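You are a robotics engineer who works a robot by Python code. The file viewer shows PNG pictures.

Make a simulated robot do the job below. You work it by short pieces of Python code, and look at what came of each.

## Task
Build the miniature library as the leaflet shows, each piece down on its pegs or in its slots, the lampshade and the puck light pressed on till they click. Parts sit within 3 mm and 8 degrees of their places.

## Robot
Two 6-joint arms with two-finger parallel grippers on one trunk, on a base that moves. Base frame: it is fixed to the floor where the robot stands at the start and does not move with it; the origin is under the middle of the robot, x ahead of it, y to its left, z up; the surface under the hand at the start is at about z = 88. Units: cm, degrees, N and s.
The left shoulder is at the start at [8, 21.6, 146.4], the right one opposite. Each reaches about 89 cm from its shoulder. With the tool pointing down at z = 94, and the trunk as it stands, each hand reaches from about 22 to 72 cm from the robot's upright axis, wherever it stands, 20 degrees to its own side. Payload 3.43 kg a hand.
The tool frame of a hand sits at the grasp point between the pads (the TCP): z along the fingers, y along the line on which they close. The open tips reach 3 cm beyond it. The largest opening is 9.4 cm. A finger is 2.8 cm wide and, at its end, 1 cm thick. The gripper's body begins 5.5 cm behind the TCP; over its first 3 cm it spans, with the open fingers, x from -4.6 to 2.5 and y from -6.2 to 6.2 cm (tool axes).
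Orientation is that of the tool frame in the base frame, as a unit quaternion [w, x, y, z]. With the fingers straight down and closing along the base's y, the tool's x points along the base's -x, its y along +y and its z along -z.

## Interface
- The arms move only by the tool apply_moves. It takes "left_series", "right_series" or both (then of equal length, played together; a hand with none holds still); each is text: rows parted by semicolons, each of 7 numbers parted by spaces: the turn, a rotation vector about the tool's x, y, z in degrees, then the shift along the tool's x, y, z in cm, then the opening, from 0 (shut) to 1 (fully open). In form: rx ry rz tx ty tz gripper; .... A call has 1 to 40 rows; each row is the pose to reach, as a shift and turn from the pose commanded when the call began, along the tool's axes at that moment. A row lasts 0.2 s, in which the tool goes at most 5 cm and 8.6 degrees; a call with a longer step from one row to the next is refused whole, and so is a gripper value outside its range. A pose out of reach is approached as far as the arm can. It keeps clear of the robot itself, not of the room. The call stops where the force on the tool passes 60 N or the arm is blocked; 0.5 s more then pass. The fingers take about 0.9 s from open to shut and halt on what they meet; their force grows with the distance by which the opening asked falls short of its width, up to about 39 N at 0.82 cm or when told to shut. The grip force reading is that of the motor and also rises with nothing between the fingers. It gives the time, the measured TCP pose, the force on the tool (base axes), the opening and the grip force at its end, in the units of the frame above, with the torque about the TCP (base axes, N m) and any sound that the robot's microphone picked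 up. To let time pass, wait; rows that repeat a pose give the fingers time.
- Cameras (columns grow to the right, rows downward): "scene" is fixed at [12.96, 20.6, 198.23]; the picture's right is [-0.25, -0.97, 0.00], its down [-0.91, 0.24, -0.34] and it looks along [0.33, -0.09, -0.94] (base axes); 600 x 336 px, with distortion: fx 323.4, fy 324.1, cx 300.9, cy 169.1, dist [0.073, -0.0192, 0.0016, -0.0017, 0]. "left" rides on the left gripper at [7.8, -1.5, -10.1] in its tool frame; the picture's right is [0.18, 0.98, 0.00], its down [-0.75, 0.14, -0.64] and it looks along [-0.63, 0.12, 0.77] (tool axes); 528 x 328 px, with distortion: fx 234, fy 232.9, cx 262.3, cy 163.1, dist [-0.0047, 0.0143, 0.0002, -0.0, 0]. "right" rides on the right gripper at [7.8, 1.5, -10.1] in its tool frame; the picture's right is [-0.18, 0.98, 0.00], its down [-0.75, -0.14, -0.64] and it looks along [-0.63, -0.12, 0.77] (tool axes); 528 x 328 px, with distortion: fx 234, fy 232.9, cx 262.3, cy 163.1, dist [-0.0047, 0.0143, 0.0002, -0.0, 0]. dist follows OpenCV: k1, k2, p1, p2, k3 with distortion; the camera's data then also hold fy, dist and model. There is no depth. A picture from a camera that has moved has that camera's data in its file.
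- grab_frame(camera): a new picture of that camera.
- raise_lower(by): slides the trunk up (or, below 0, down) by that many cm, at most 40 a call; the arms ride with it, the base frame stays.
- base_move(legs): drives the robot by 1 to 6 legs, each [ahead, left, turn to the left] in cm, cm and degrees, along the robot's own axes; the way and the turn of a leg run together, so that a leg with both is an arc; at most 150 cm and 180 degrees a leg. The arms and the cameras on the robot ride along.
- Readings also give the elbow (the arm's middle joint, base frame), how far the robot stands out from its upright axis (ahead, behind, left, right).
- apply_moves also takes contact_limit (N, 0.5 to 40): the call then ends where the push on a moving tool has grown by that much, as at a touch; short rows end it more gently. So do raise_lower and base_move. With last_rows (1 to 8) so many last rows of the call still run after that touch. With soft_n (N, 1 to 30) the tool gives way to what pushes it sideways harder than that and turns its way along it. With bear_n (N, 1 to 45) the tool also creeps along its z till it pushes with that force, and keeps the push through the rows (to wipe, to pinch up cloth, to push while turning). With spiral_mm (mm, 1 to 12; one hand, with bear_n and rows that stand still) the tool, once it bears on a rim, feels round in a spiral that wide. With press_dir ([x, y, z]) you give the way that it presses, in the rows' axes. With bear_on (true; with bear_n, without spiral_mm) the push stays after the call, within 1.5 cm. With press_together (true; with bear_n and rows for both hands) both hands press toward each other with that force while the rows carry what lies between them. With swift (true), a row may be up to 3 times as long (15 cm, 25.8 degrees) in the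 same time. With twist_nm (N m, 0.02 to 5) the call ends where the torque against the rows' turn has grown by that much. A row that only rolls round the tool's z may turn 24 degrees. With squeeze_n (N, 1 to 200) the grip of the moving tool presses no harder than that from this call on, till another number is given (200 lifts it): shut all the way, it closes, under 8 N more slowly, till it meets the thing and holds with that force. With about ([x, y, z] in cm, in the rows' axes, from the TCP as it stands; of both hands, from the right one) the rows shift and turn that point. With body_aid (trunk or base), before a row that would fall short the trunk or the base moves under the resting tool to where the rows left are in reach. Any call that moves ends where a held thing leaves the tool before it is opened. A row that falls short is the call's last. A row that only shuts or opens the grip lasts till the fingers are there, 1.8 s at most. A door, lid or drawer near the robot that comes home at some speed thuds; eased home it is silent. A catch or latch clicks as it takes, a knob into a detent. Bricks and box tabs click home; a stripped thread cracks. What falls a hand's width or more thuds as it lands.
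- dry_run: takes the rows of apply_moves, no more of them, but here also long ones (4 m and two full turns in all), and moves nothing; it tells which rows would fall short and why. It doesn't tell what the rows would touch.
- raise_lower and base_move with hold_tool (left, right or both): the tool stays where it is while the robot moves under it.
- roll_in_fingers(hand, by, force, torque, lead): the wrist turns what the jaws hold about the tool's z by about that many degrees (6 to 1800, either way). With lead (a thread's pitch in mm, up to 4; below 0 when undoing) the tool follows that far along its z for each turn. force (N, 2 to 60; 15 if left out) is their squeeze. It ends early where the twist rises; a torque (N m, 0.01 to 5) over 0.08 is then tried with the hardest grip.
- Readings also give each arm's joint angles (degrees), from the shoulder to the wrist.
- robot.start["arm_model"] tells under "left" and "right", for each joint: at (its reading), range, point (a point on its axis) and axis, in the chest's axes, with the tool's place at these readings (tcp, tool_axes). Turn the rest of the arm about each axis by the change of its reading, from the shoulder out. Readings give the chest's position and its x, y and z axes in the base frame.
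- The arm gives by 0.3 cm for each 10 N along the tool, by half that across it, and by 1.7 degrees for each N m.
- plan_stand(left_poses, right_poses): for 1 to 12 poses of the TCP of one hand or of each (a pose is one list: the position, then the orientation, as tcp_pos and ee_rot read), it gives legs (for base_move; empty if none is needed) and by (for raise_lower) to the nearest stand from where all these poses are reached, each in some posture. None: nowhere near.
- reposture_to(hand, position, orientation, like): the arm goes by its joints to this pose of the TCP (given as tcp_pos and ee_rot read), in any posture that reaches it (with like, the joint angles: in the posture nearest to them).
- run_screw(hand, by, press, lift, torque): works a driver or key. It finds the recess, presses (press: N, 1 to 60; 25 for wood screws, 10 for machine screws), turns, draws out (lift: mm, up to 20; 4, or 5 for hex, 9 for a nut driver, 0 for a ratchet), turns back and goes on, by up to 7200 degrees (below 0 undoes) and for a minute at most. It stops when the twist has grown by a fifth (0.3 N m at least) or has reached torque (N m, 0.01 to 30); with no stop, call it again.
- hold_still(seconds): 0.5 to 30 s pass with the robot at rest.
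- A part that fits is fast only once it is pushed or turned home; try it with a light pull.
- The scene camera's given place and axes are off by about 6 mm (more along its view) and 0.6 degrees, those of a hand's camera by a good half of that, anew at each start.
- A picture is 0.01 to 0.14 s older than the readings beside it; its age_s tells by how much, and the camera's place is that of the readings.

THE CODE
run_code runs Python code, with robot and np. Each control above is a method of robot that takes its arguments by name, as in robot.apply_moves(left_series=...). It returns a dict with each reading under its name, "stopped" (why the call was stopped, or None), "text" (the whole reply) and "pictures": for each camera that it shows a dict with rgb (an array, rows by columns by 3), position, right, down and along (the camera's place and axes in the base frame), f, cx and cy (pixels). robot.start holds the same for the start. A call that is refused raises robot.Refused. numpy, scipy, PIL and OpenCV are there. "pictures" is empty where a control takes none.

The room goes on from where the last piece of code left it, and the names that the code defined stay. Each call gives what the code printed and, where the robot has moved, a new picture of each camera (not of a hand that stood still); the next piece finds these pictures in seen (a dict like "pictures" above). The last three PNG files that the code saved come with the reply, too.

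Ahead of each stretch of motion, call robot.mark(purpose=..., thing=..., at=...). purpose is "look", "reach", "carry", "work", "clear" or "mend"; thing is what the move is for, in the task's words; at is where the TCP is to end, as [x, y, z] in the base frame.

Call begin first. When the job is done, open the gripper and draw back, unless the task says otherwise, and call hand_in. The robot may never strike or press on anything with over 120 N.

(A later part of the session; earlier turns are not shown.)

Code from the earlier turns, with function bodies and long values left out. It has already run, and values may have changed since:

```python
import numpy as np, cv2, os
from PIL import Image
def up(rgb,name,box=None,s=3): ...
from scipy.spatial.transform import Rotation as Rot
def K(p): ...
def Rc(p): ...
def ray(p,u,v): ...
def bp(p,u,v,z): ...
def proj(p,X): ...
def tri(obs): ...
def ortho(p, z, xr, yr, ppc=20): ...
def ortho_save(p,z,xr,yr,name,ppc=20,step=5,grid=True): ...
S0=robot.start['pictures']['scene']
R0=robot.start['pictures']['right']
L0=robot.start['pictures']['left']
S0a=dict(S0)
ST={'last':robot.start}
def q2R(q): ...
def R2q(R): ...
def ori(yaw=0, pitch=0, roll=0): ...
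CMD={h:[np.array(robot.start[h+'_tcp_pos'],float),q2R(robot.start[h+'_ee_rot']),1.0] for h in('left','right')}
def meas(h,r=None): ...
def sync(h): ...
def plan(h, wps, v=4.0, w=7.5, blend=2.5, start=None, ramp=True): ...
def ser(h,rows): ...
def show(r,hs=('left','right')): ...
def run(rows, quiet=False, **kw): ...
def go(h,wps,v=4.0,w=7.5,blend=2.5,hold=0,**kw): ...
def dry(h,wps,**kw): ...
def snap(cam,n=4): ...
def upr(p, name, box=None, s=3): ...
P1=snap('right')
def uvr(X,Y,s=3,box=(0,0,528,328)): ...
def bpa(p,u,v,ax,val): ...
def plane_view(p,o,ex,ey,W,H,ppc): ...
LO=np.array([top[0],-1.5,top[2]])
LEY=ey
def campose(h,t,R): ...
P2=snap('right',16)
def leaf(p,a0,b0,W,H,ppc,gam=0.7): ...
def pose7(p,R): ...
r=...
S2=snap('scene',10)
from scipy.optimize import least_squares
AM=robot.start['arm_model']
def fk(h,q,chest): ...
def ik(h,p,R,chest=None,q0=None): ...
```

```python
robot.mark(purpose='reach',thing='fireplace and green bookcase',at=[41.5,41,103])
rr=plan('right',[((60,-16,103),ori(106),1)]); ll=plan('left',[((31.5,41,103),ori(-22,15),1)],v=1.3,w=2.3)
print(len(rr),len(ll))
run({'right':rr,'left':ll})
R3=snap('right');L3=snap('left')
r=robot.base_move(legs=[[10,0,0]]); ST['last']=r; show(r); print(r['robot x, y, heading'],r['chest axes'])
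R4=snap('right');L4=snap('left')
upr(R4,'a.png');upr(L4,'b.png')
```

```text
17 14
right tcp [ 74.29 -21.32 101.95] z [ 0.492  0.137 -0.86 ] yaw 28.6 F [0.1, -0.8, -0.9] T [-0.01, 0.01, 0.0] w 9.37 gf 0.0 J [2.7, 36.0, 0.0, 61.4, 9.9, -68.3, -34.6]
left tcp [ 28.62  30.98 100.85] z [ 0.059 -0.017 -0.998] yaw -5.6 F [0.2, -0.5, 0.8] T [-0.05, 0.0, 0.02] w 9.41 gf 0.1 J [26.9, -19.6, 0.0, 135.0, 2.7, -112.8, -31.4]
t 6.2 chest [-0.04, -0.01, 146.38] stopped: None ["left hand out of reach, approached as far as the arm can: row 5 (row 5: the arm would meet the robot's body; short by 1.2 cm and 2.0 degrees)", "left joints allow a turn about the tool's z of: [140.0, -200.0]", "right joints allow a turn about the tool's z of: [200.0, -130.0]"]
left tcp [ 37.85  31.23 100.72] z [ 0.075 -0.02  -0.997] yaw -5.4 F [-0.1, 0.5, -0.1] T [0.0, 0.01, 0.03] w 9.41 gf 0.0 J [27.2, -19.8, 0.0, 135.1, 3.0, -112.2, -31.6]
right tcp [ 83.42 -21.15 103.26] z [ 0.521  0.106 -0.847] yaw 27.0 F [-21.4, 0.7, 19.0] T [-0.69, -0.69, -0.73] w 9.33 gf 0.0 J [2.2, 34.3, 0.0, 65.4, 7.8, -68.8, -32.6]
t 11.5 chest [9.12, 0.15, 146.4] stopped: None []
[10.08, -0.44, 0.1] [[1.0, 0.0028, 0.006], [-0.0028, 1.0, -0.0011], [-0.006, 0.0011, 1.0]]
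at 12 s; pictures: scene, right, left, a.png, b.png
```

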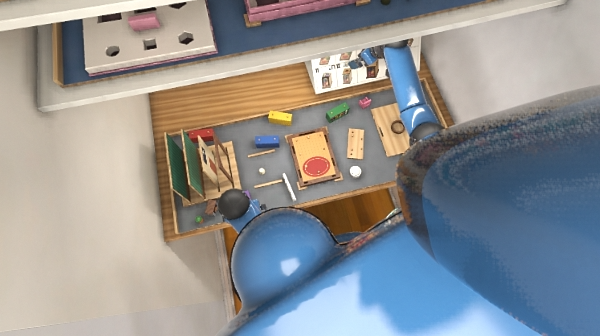

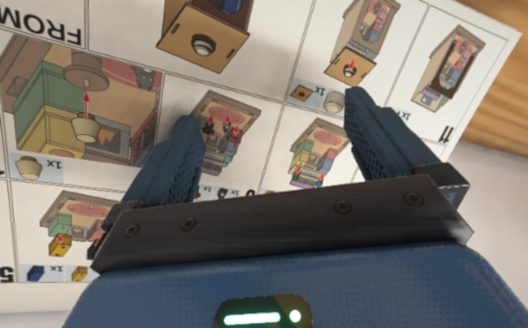

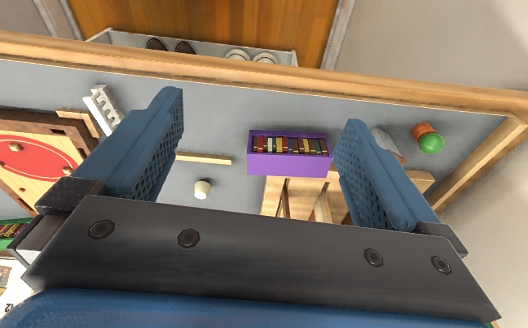

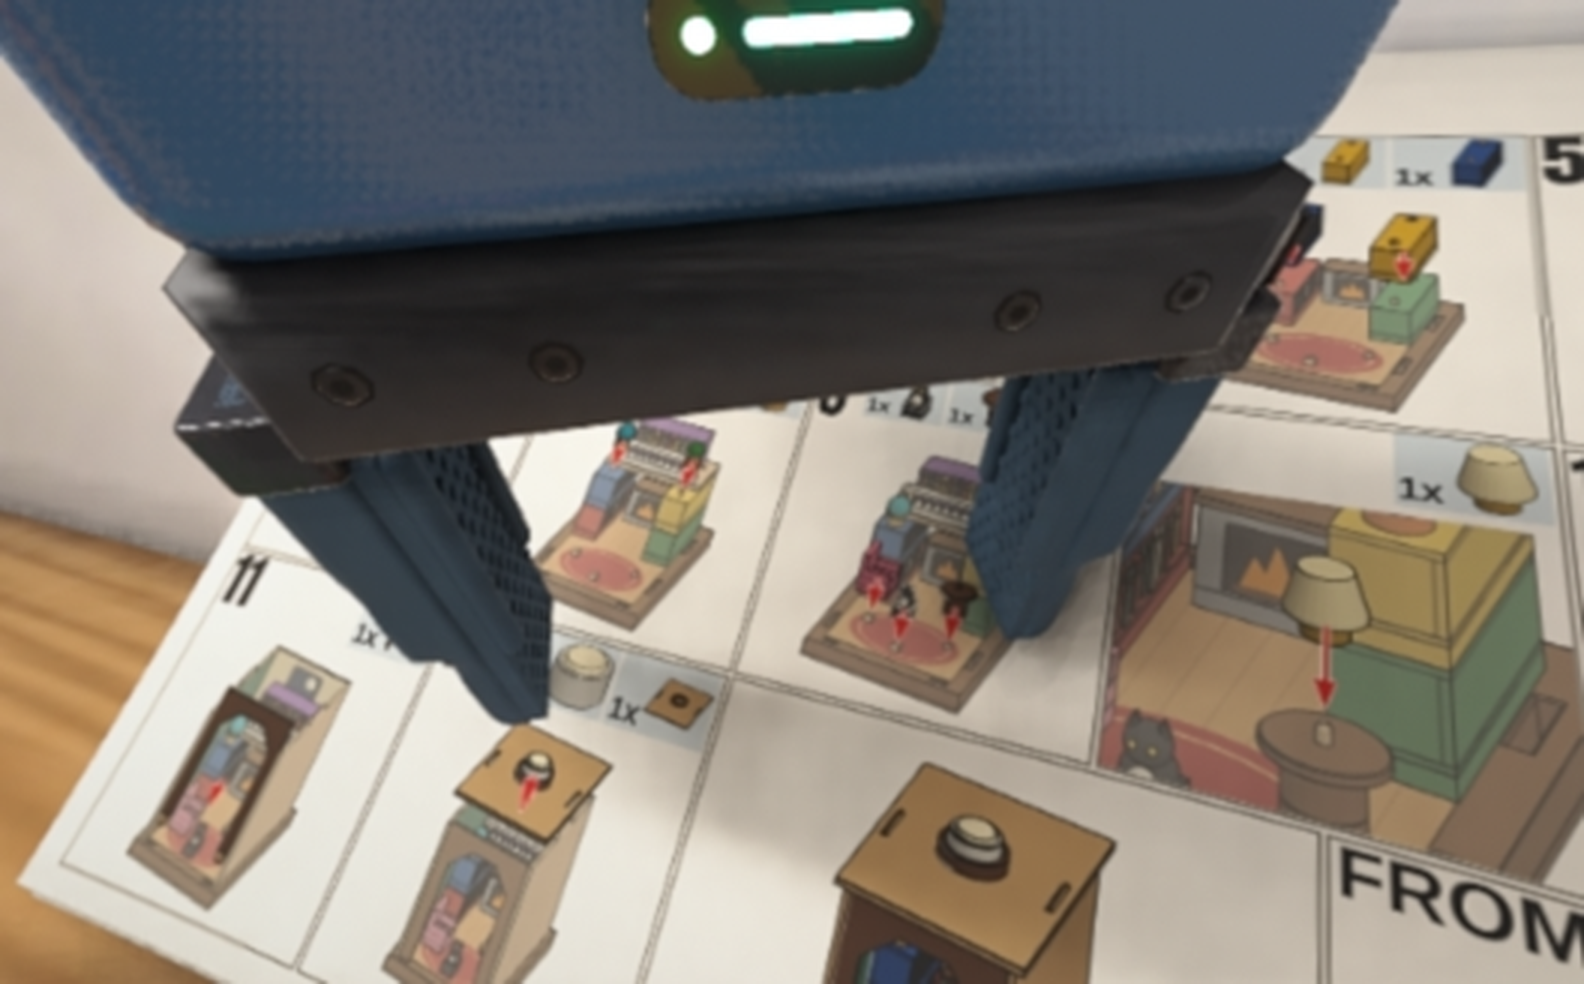

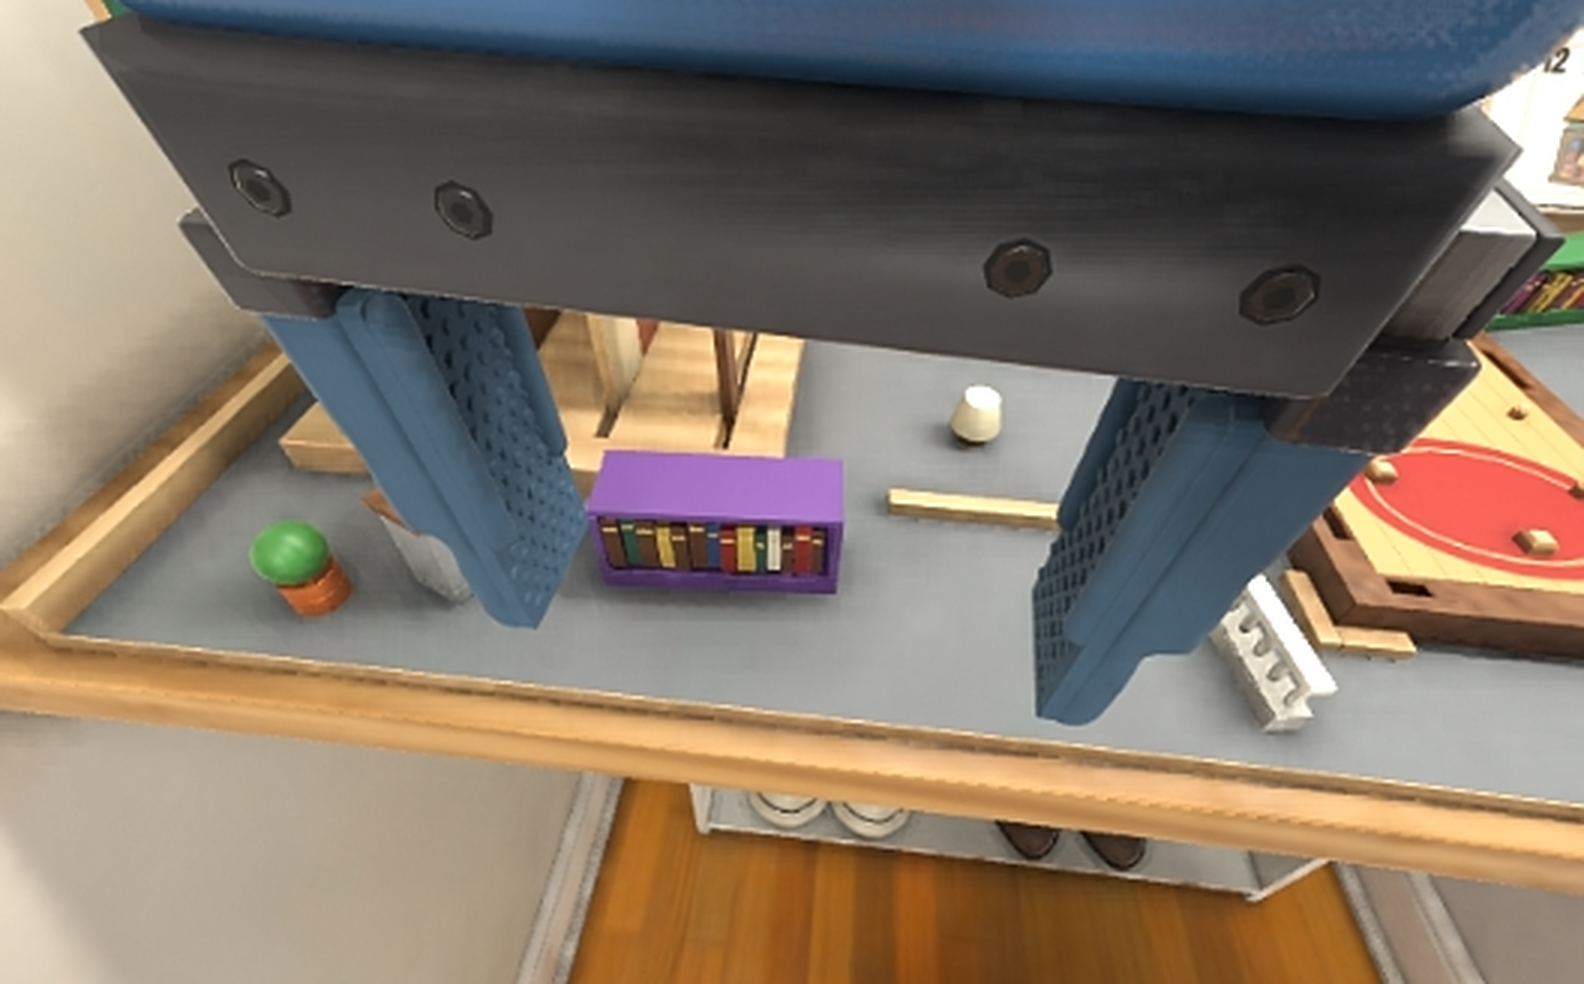

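```python
class Short(Exception): pass
def run(rows,quiet=False,ok=False,**kw):
    n=max(len(x) for x in rows.values())
    rows={h:x+[x[-1]]*(n-len(x)) for h,x in rows.items()}
    assert n<=40,n
    r=robot.apply_moves(**{h+'_series':ser(h,x) for h,x in rows.items()},**kw); ST['last']=r
    bad=r['stopped'] or 'out of reach' in r['text']
    for h,x in rows.items():
        CMD[h]=[x[-1][0].copy(),x[-1][1],x[-1][2]]
        if bad or 'bear_n' in kw or 'soft_n' in kw: sync(h)
    if not quiet or bad: show(r,list(rows))
    if bad and not ok: raise Short(str(r['stopped']))
    return r
CMD['right']=[np.array([84.0,-21.2,101.9]),ori(28.2,30.7),1.0]
robot.mark(purpose='mend',thing='back off the leaflet',at=[76,-19,105])
go('right',[((76,-19,105),ori(45,24),1)],v=3.5)
show(ST['last'],['left']); print(ST['last']['chest axes'],ST['last']['robot x, y, heading'])
S3=snap('scene',8)
Image.fromarray(np.hstack([cv2.resize(x['rgb'][25:135,290:450],None,fx=6,fy=6,interpolation=cv2.INTER_CUBIC) for x in(S0a,S3)])).save('a.png')
```

```text
right tcp [ 75.82 -18.44 104.83] z [ 0.363  0.147 -0.92 ] yaw 44.0 F [0.2, -0.6, 0.2] T [-0.04, -0.02, -0.01] w 9.42 gf 0.0 J [0.1, 26.4, 0.0, 85.3, 8.4, -90.1, -44.1]
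t 13.0 chest [10.02, 0.04, 146.36] stopped: None ["right joints allow a turn about the tool's z of: [210.0, -120.0]"]
left tcp [ 38.37  31.19 100.8 ] z [ 0.067 -0.017 -0.998] yaw -5.5 F [-0.2, 0.1, 0.7] T [0.0, -0.01, -0.01] w 9.41 gf 0.1 J [27.2, -19.8, 0.0, 135.2, 3.0, -112.3, -31.6]
t 13.0 chest [10.02, 0.04, 146.36] stopped: None ["right joints allow a turn about the tool's z of: [210.0, -120.0]"]
[[1.0, 0.003, 0.0], [-0.003, 1.0, -0.0001], [0.0, 0.0001, 1.0]] [10.1, -0.44, 0.1]
at 13 s; pictures: scene, right, left, a.png
```

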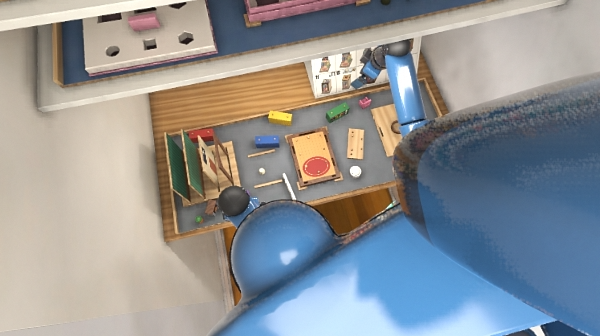

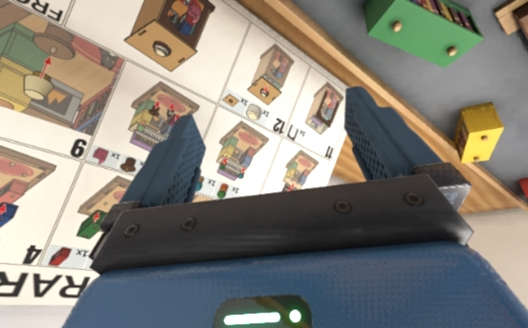

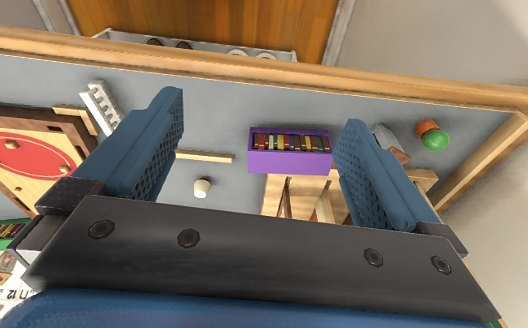

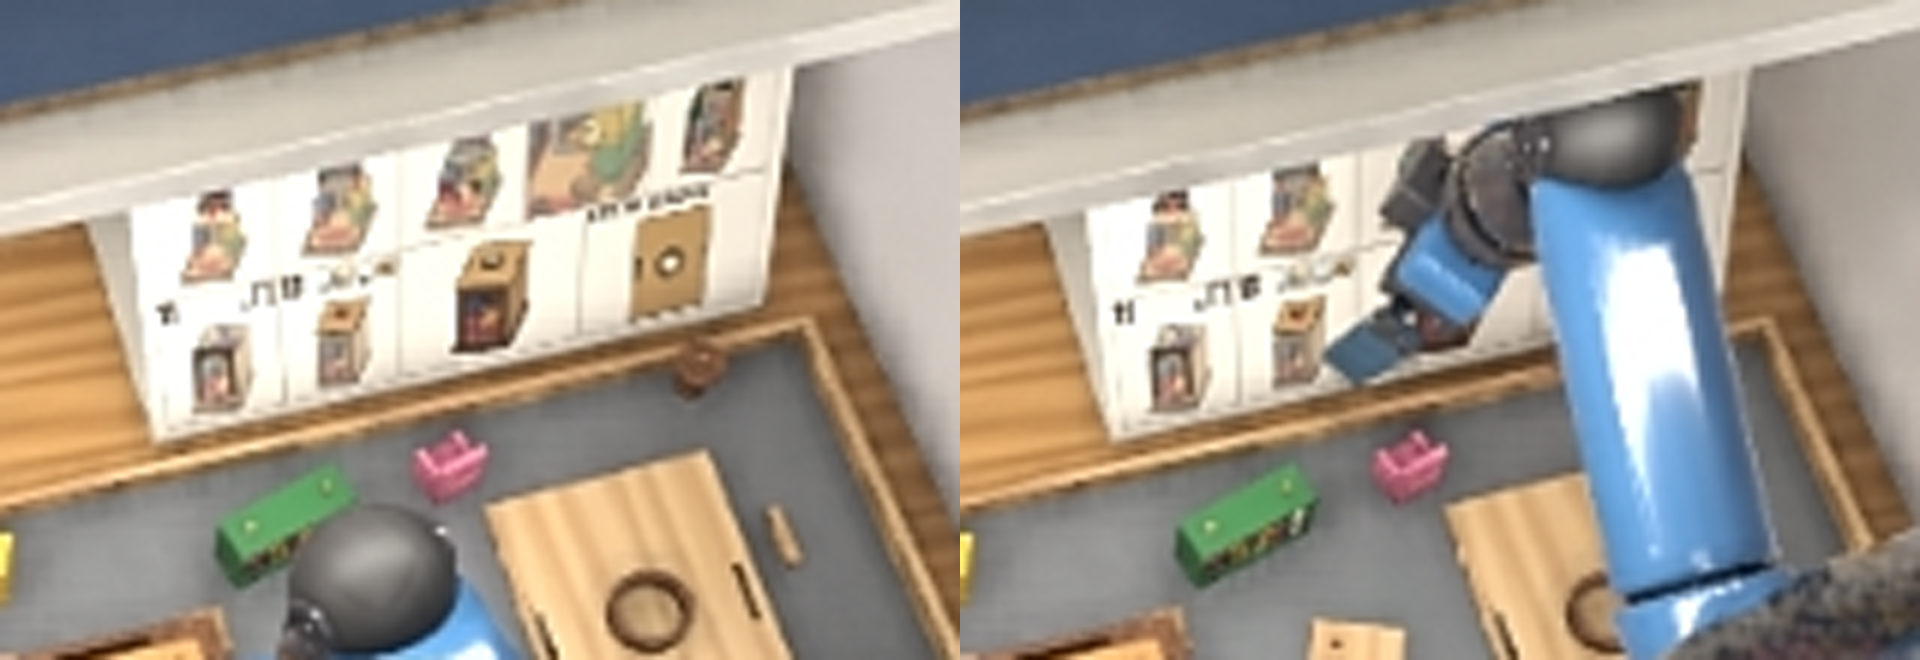

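```python
sync('left');sync('right')
PICS={}
def snap(cam,n=5,name=None):
    rs=[robot.grab_frame(camera=cam) for i in range(n)]
    ps=[x['pictures'][cam] for x in rs]
    p=dict(ps[-1]); p['rgb']=np.mean([x['rgb'].astype(float) for x in ps],0).round().astype(np.uint8)
    p['cam']=cam
    if cam!='scene': p['cmd']=(CMD[cam][0].copy(),CMD[cam][1]); p['meas']=meas(cam); p['w']=ST['last'][cam+'_gripper_width']
    if name: PICS[name]=p
    return p
def crop(p,box,s=8,flip=True,marks=None,gam=1.0,lines=None):
    # enlarged crop with pixel ticks; flip turns hand pictures upright
    u0,v0,u1,v1=box; im=p['rgb']
    us=u0+(np.arange((u1-u0)*s)+.5)/s-.5; vs=v0+(np.arange((v1-v0)*s)+.5)/s-.5
    if flip: us=us[::-1];vs=vs[::-1]
    U,V=np.meshgrid(us,vs); o=cv2.remap(np.ascontiguousarray(im),U.astype(np.float32),V.astype(np.float32),cv2.INTER_CUBIC)
    o=(255*(o/255.)**gam).astype(np.uint8)
    def xy(u,v):
        x=(u-u0+.5)*s-.5;y=(v-v0+.5)*s-.5
        if flip: x=o.shape[1]-1-x;y=o.shape[0]-1-y
        return int(round(x*16)),int(round(y*16))
    for u in range((u0+9)//10*10,u1,10):
        x=xy(u,0)[0]//16; cv2.line(o,(x,0),(x,8),(255,255,0),1); cv2.putText(o,str(u),(x-12,20),0,0.4,(255,255,0),1)
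    for v in range((v0+9)//10*10,v1,10):
        y=xy(0,v)[1]//16; cv2.line(o,(0,y),(8,y),(255,255,0),1); cv2.putText(o,str(v),(10,y+4),0,0.4,(255,255,0),1)
    for m in (marks if marks is not None else []): cv2.circle(o,xy(*m),40,(0,255,255),1,cv2.LINE_AA,4)
    for l in (lines or []):
        for a,b in zip(l[:-1],l[1:]): cv2.line(o,xy(*a),xy(*b),(0,255,255),1,cv2.LINE_AA,4)
    ST['crop']=(box,s,flip)
    return o
def sv(im,name): Image.fromarray(im).save(name)
def cuv(X,Y,c=None):
    (u0,v0,u1,v1),s,flip=c or ST['crop']
    if flip: X=(u1-u0)*s-1-X;Y=(v1-v0)*s-1-Y
    return (X+.5)/s-.5+u0,(Y+.5)/s-.5+v0
L5=snap('left',name='L5'); R5=snap('right',name='R5')
sv(crop(L5,(240,100,460,230),7),'a.png')
sv(crop(S2,(160,120,260,235),10,False),'b.png')
```

```text
at 13 s; pictures: a.png, b.png
```

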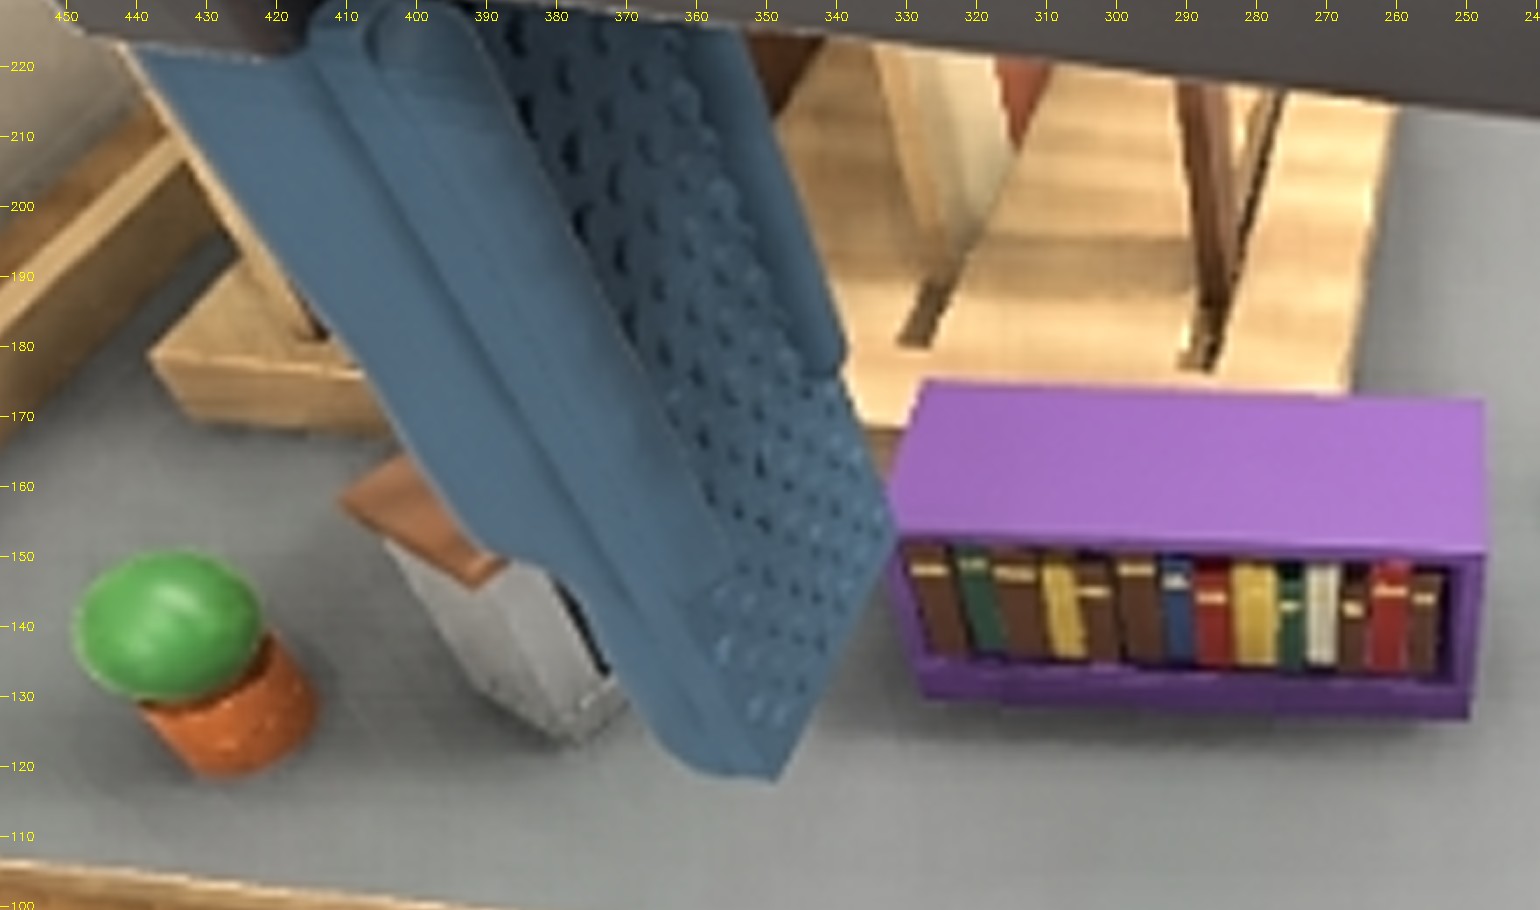

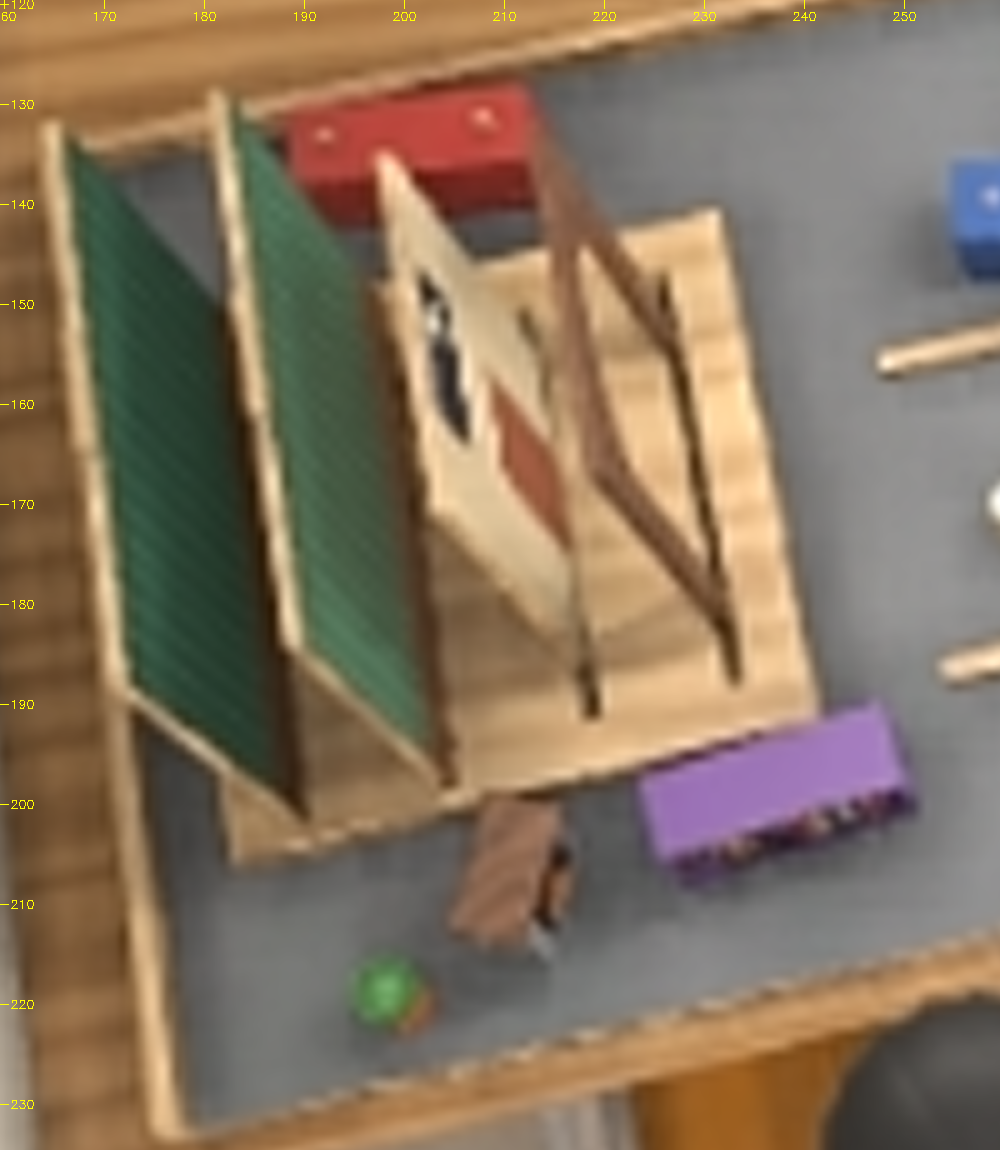

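```python
ca=((240,100,460,230),7,True); cb=((160,120,260,235),10,False)
for nm,a,b in[('purple tl back',(922,379),(638,780)),('purple tr back',(1484,399),(880,703)),('purple tr front',(1489,551),(904,786)),('rack corner',(148,353),(234,865)),('slot1',(913,346),(594,718)),('slot2',(1197,370),(736,686)),('mantel a',(337,499),(448,931)),('mantel b',(473,583),(518,957)),('plant',(168,625),(384,990)),('wall foot',(325,338),(305,820))]:
    X,e=tri([(L5,*cuv(*a,ca)),(S2,*cuv(*b,cb))]); print(nm,X.round(2),e)
print('floor',bp(L5,*cuv(1470,719,ca),88).round(2),bp(L5,*cuv(922,697,ca),88).round(2),bp(L5,*cuv(572,742,ca),88).round(2),bp(L5,*cuv(480,690,ca),88).round(2))
for nm,b,x in[('w1 top front',(125,692),None),('w2',(292,645),None)]:
    for z in(103,104,105,106): print(nm,bp(S2,*cuv(*b,cb),z).round(1))
print(bp(S2,*cuv(305,820,cb),89.2),bp(S2,*cuv(447,788,cb),89.2))
```

```text
purple tl back [46.84 38.44 93.6 ] [array([-0.7,  0.1]), array([-0.2,  0.1])]
purple tr back [47.51 30.22 93.4 ] [array([-0.6, -0.2]), array([-0.2, -0. ])]
purple tr front [44.48 30.01 93.46] [array([-0.7, -0.3]), array([-0.2, -0. ])]
rack corner [48.04 52.1  91.58] [array([-0.1,  0. ]), array([-0., -0.])]
slot1 [50.16 39.97 91.12] [array([-0.9,  0.1]), array([-0.3,  0.2])]
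slot2 [50.1  35.07 91.11] [array([-0.5, -0. ]), array([-0.2,  0. ])]
mantel a [43.21 45.06 94.15] [array([-0.8,  0.4]), array([-0.1,  0.2])]
mantel b [42.   42.93 93.97] [array([ 1.5, -0.9]), array([ 0.2, -0.4])]
plant [42.34 47.79 92.24] [array([-0.9,  0.6]), array([-0.1,  0.2])]
wall foot [49.03 49.75 91.31] [array([-0.5,  0.2]), array([-0.1,  0.1])]
floor [45.58 30.05 88.  ] [45.07 39.02 88.  ] [43.62 44.27 88.  ] [44.44 46.17 88.  ]
w1 top front [ 50.5  51.2 103. ]
w1 top front [ 50.1  50.9 104. ]
w1 top front [ 49.7  50.5 105. ]
w1 top front [ 49.3  50.2 106. ]
w2 [ 50.7  46.2 103. ]
w2 [ 50.3  45.9 104. ]
w2 [ 49.9  45.6 105. ]
w2 [ 49.5  45.4 106. ]
[49.78718263 50.28650789 89.2       ] [49.67593724 45.47871028 89.2       ]
at 13 s; pictures: none, as the robot has not moved
```

```python
def dry2(rows):
    n=max(len(x) for x in rows.values())
    rows={h:x+[x[-1]]*(n-len(x)) for h,x in rows.items()}
    t=robot.dry_run(**{h+'_series':ser(h,x) for h,x in rows.items()})['text']
    if 'every row is in reach' not in t or 'short' in t: print(t[:1200]); return False
    return True
def plan_n(h,wps,n,**kw):
    # stretch a hand's path to about n rows
    k=1.0
    while len(plan(h,wps,v=4*k,w=7.5*k,**kw))<n and k>0.02: k*=0.96
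    return plan(h,wps,v=4*k,w=7.5*k,**kw)
def go2(wl,wr,**kw):
    n=max(len(plan('left',wl)),len(plan('right',wr)))
    rows={'left':plan_n('left',wl,n),'right':plan_n('right',wr,n)}
    if not dry2(rows): raise Short('dry')
    return run(rows,**kw)
def go(h,wps,v=4.0,w=7.5,blend=2.5,hold=0,check=True,**kw):
    rows=plan(h,wps,v,w,blend); rows+= [rows[-1]]*hold
    if check and not dry2({h:rows}): raise Short('dry')
    return run({h:rows},**kw)
robot.mark(purpose='reach',thing='fireplace and green bookcase',at=[42.6,43.6,100])
go2([((42.6,43.6,100),ori(-22,15),0.8)],[((70,-16,102),ori(106),0.8)])
L6=snap('left',name='L6');R6=snap('right',name='R6')
sv(crop(L6,(0,0,528,230),3),'a.png');sv(crop(R6,(0,0,528,230),3),'b.png')
```

```text
left hand would fall short: row 2, 3, 4, 5, 6, 7, 8, 9, 10, 11 (row 2: the arm would meet the robot's body; short by 1.2 cm and 2.0 degrees; another posture of the arm reaches the last pose; with body_aid the robot looks for a place from which the rows are in reach)
Traceback (most recent call last):
  File "code16", line 23, in <module>
    go2([((42.6,43.6,100),ori(-22,15),0.8)],[((70,-16,102),ori(106),0.8)])
    ~~~^^^^^^^^^^^^^^^^^^^^^^^^^^^^^^^^^^^^^^^^^^^^^^^^^^^^^^^^^^^^^^^^^^^
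  File "code16", line 16, in go2
    if not dry2(rows): raise Short('dry')
                       ^^^^^^^^^^^^^^^^^^
Short: dry
at 13 s; pictures: scene
```

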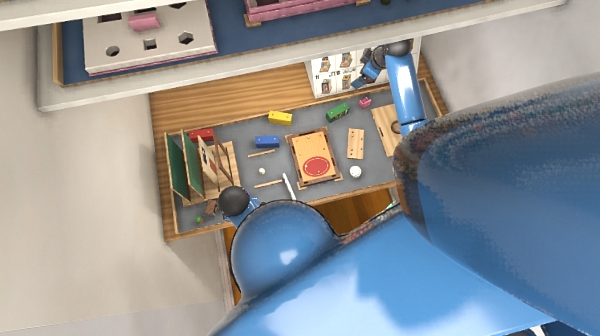

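```python
for wl in ([((42.5,35,100),ori(-10,4),0.9),((43.6,43.5,99.5),ori(-22,12),0.8)],[((42.5,35,100),ori(-10,4),0.9),((43.0,43.5,99.5),ori(-22,15),0.8)],[((43.6,43.5,99.5),ori(-22,12),0.8)]):
    rows=plan_n('left',wl,11)
    print([tuple(ik('left',r[0],r[1])[0][:2]) for r in rows[::2]])
    print(dry2({'left':rows}))
print(dry2({'left':plan('left',[((42.5,35,100),ori(-10,4),0.9),((43.6,43.5,99.5),ori(-22,12),0.8),((44.5,43.3,93),ori(-22,12),0.8)])}))
```

```text
[(np.float64(28.0), np.float64(-19.0)), (np.float64(30.0), np.float64(-15.0)), (np.float64(33.0), np.float64(-11.0)), (np.float64(39.0), np.float64(-8.0)), (np.float64(45.0), np.float64(-5.0)), (np.float64(47.0), np.float64(-4.0))]
True
[(np.float64(28.0), np.float64(-19.0)), (np.float64(30.0), np.float64(-15.0)), (np.float64(33.0), np.float64(-11.0)), (np.float64(40.0), np.float64(-9.0)), (np.float64(47.0), np.float64(-6.0)), (np.float64(50.0), np.float64(-5.0))]
True
[(np.float64(29.0), np.float64(-19.0)), (np.float64(34.0), np.float64(-17.0)), (np.float64(38.0), np.float64(-13.0)), (np.float64(43.0), np.float64(-9.0)), (np.float64(46.0), np.float64(-5.0)), (np.float64(47.0), np.float64(-4.0))]
True
True
at 13 s; pictures: scene
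```

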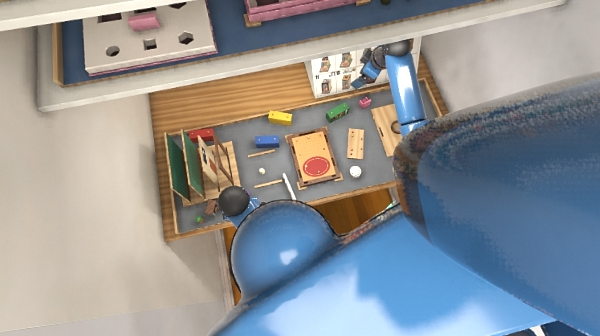

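```python
robot.mark(purpose='reach',thing='fireplace and green bookcase',at=[43,43.5,99.5])
go2([((42.5,35,100),ori(-10,4),0.9),((43.0,43.5,99.5),ori(-22,15),0.8)],[((70,-16,102),ori(106),0.8)])
L6=snap('left',name='L6');R6=snap('right',name='R6')
sv(crop(L6,(0,0,528,230),3),'a.png');sv(crop(R6,(0,0,528,230),3),'b.png')
```

```text
left tcp [42.96 43.58 99.23] z [ 0.239 -0.103 -0.966] yaw -21.9 F [-1.0, 0.1, 0.1] T [-0.02, -0.01, -0.01] w 7.53 gf 0.1 J [49.7, -4.7, 0.0, 118.1, 15.1, -108.2, -66.3]
right tcp [ 70.13 -16.15 102.19] z [-0.008 -0.004 -1.   ] yaw 106.3 F [0.1, 0.0, 0.7] T [0.0, -0.02, 0.01] w 7.63 gf 0.1 J [-5.7, 29.5, 0.0, 78.0, 0.0, -108.0, -100.3]
t 15.9 chest [10.02, 0.03, 146.36] stopped: None ["left joints allow a turn about the tool's z of: [100.0, -230.0]", "right joints allow a turn about the tool's z of: [270.0, -70.0]"]
at 16 s; pictures: scene, right, left, a.png, b.png
```

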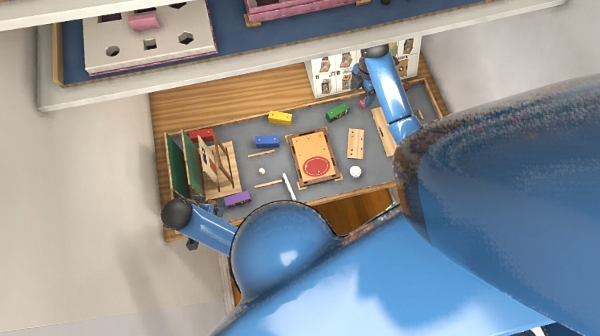

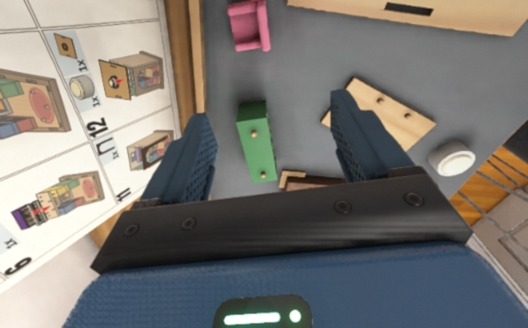

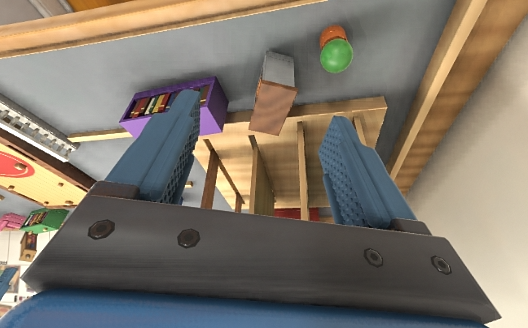

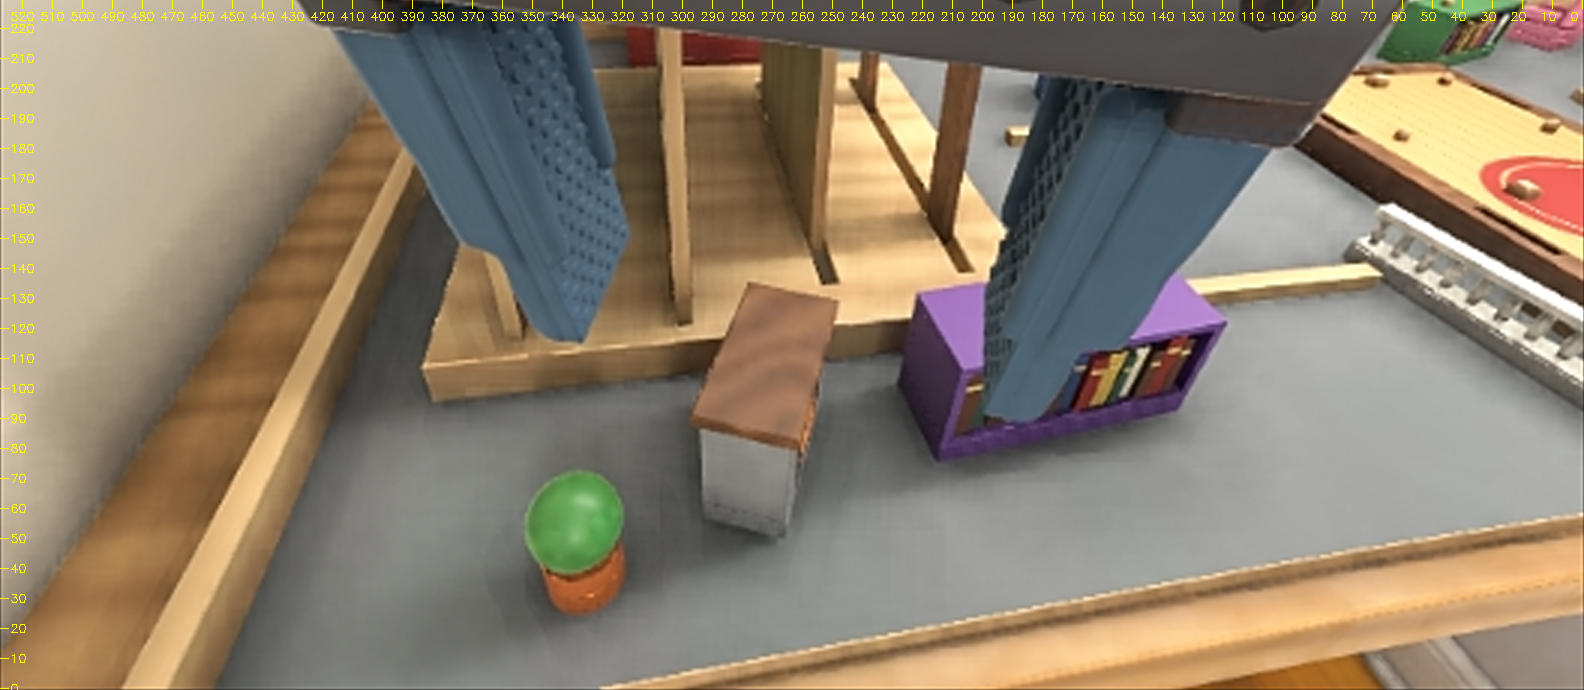

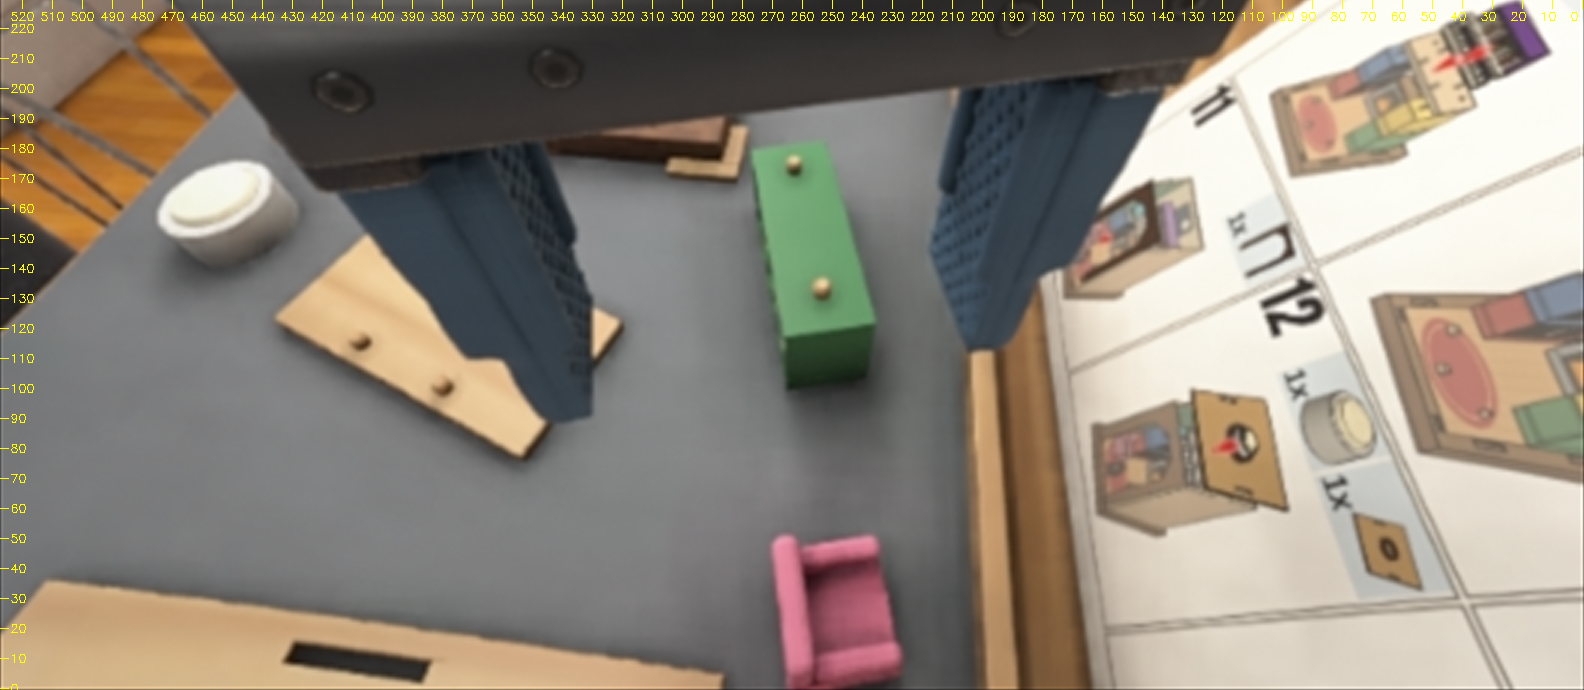

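```python
MNT={}
for h,p,nom in(('left',L0,(7.8,-1.5,-10.1)),('right',R0,(7.8,1.5,-10.1))):
    pass
# nominal mount axes from the interface (orthonormalised)
def onorm(M):
    U,_,Vt=np.linalg.svd(M); return U@Vt
for h,ps in(('left',[L5,L6]),('right',[R5,R6])):
    for p in ps:
        t,R=p['meas']; print(h,R.inv().apply(p['position']-t).round(3),Rot.from_matrix(R.inv().as_matrix()@Rc(p)).as_rotvec(degrees=True).round(2), (t-p['cmd'][0]).round(2),(p['cmd'][1].inv()*R).as_rotvec(degrees=True).round(2))
r1=robot.grab_frame(camera='left'); print(r1.keys()); print(r1['text'][:600])
r2=robot.grab_frame(camera='left'); print(r1['pictures']['left']['position'],r2['pictures']['left']['position'],L6['position'])
for h in('left','right'):
    a,B,_=fk(h,ST['last'][h+'_joint angles'],np.array(ST['last']['chest position'])); print(a.round(2),meas(h)[0],CMD[h][0])
```

```text
left [ 7.687 -1.451 -9.915] [-33.36 -27.69  75.84] [0. 0. 0.] [0. 0. 0.]
left [  7.677  -1.484 -10.237] [-33.27 -27.36  75.99] [-0.04  0.08 -0.27] [ 0.33 -0.06 -0.17]
right [  7.874   1.457 -10.211] [-28.95 -34.8   96.08] [0. 0. 0.] [0. 0. 0.]
right [  7.833   1.608 -10.004] [-29.   -34.98  96.05] [ 0.13 -0.15  0.19] [-0.5   0.09 -0.26]
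dict_keys(['stopped', 'text', 'taken', 'pictures'])
taken
[ 33.08  46.01 107.13] [ 33.08  46.01 107.13] [ 33.08  46.01 107.13]
[43.17 43.41 99.38] [42.96 43.58 99.23] [43.  43.5 99.5]
[ 70.03 -16.34 102.19] [ 70.13 -16.15 102.19] [ 70. -16. 102.]
at 16 s; pictures: none, as the robot has not moved
```

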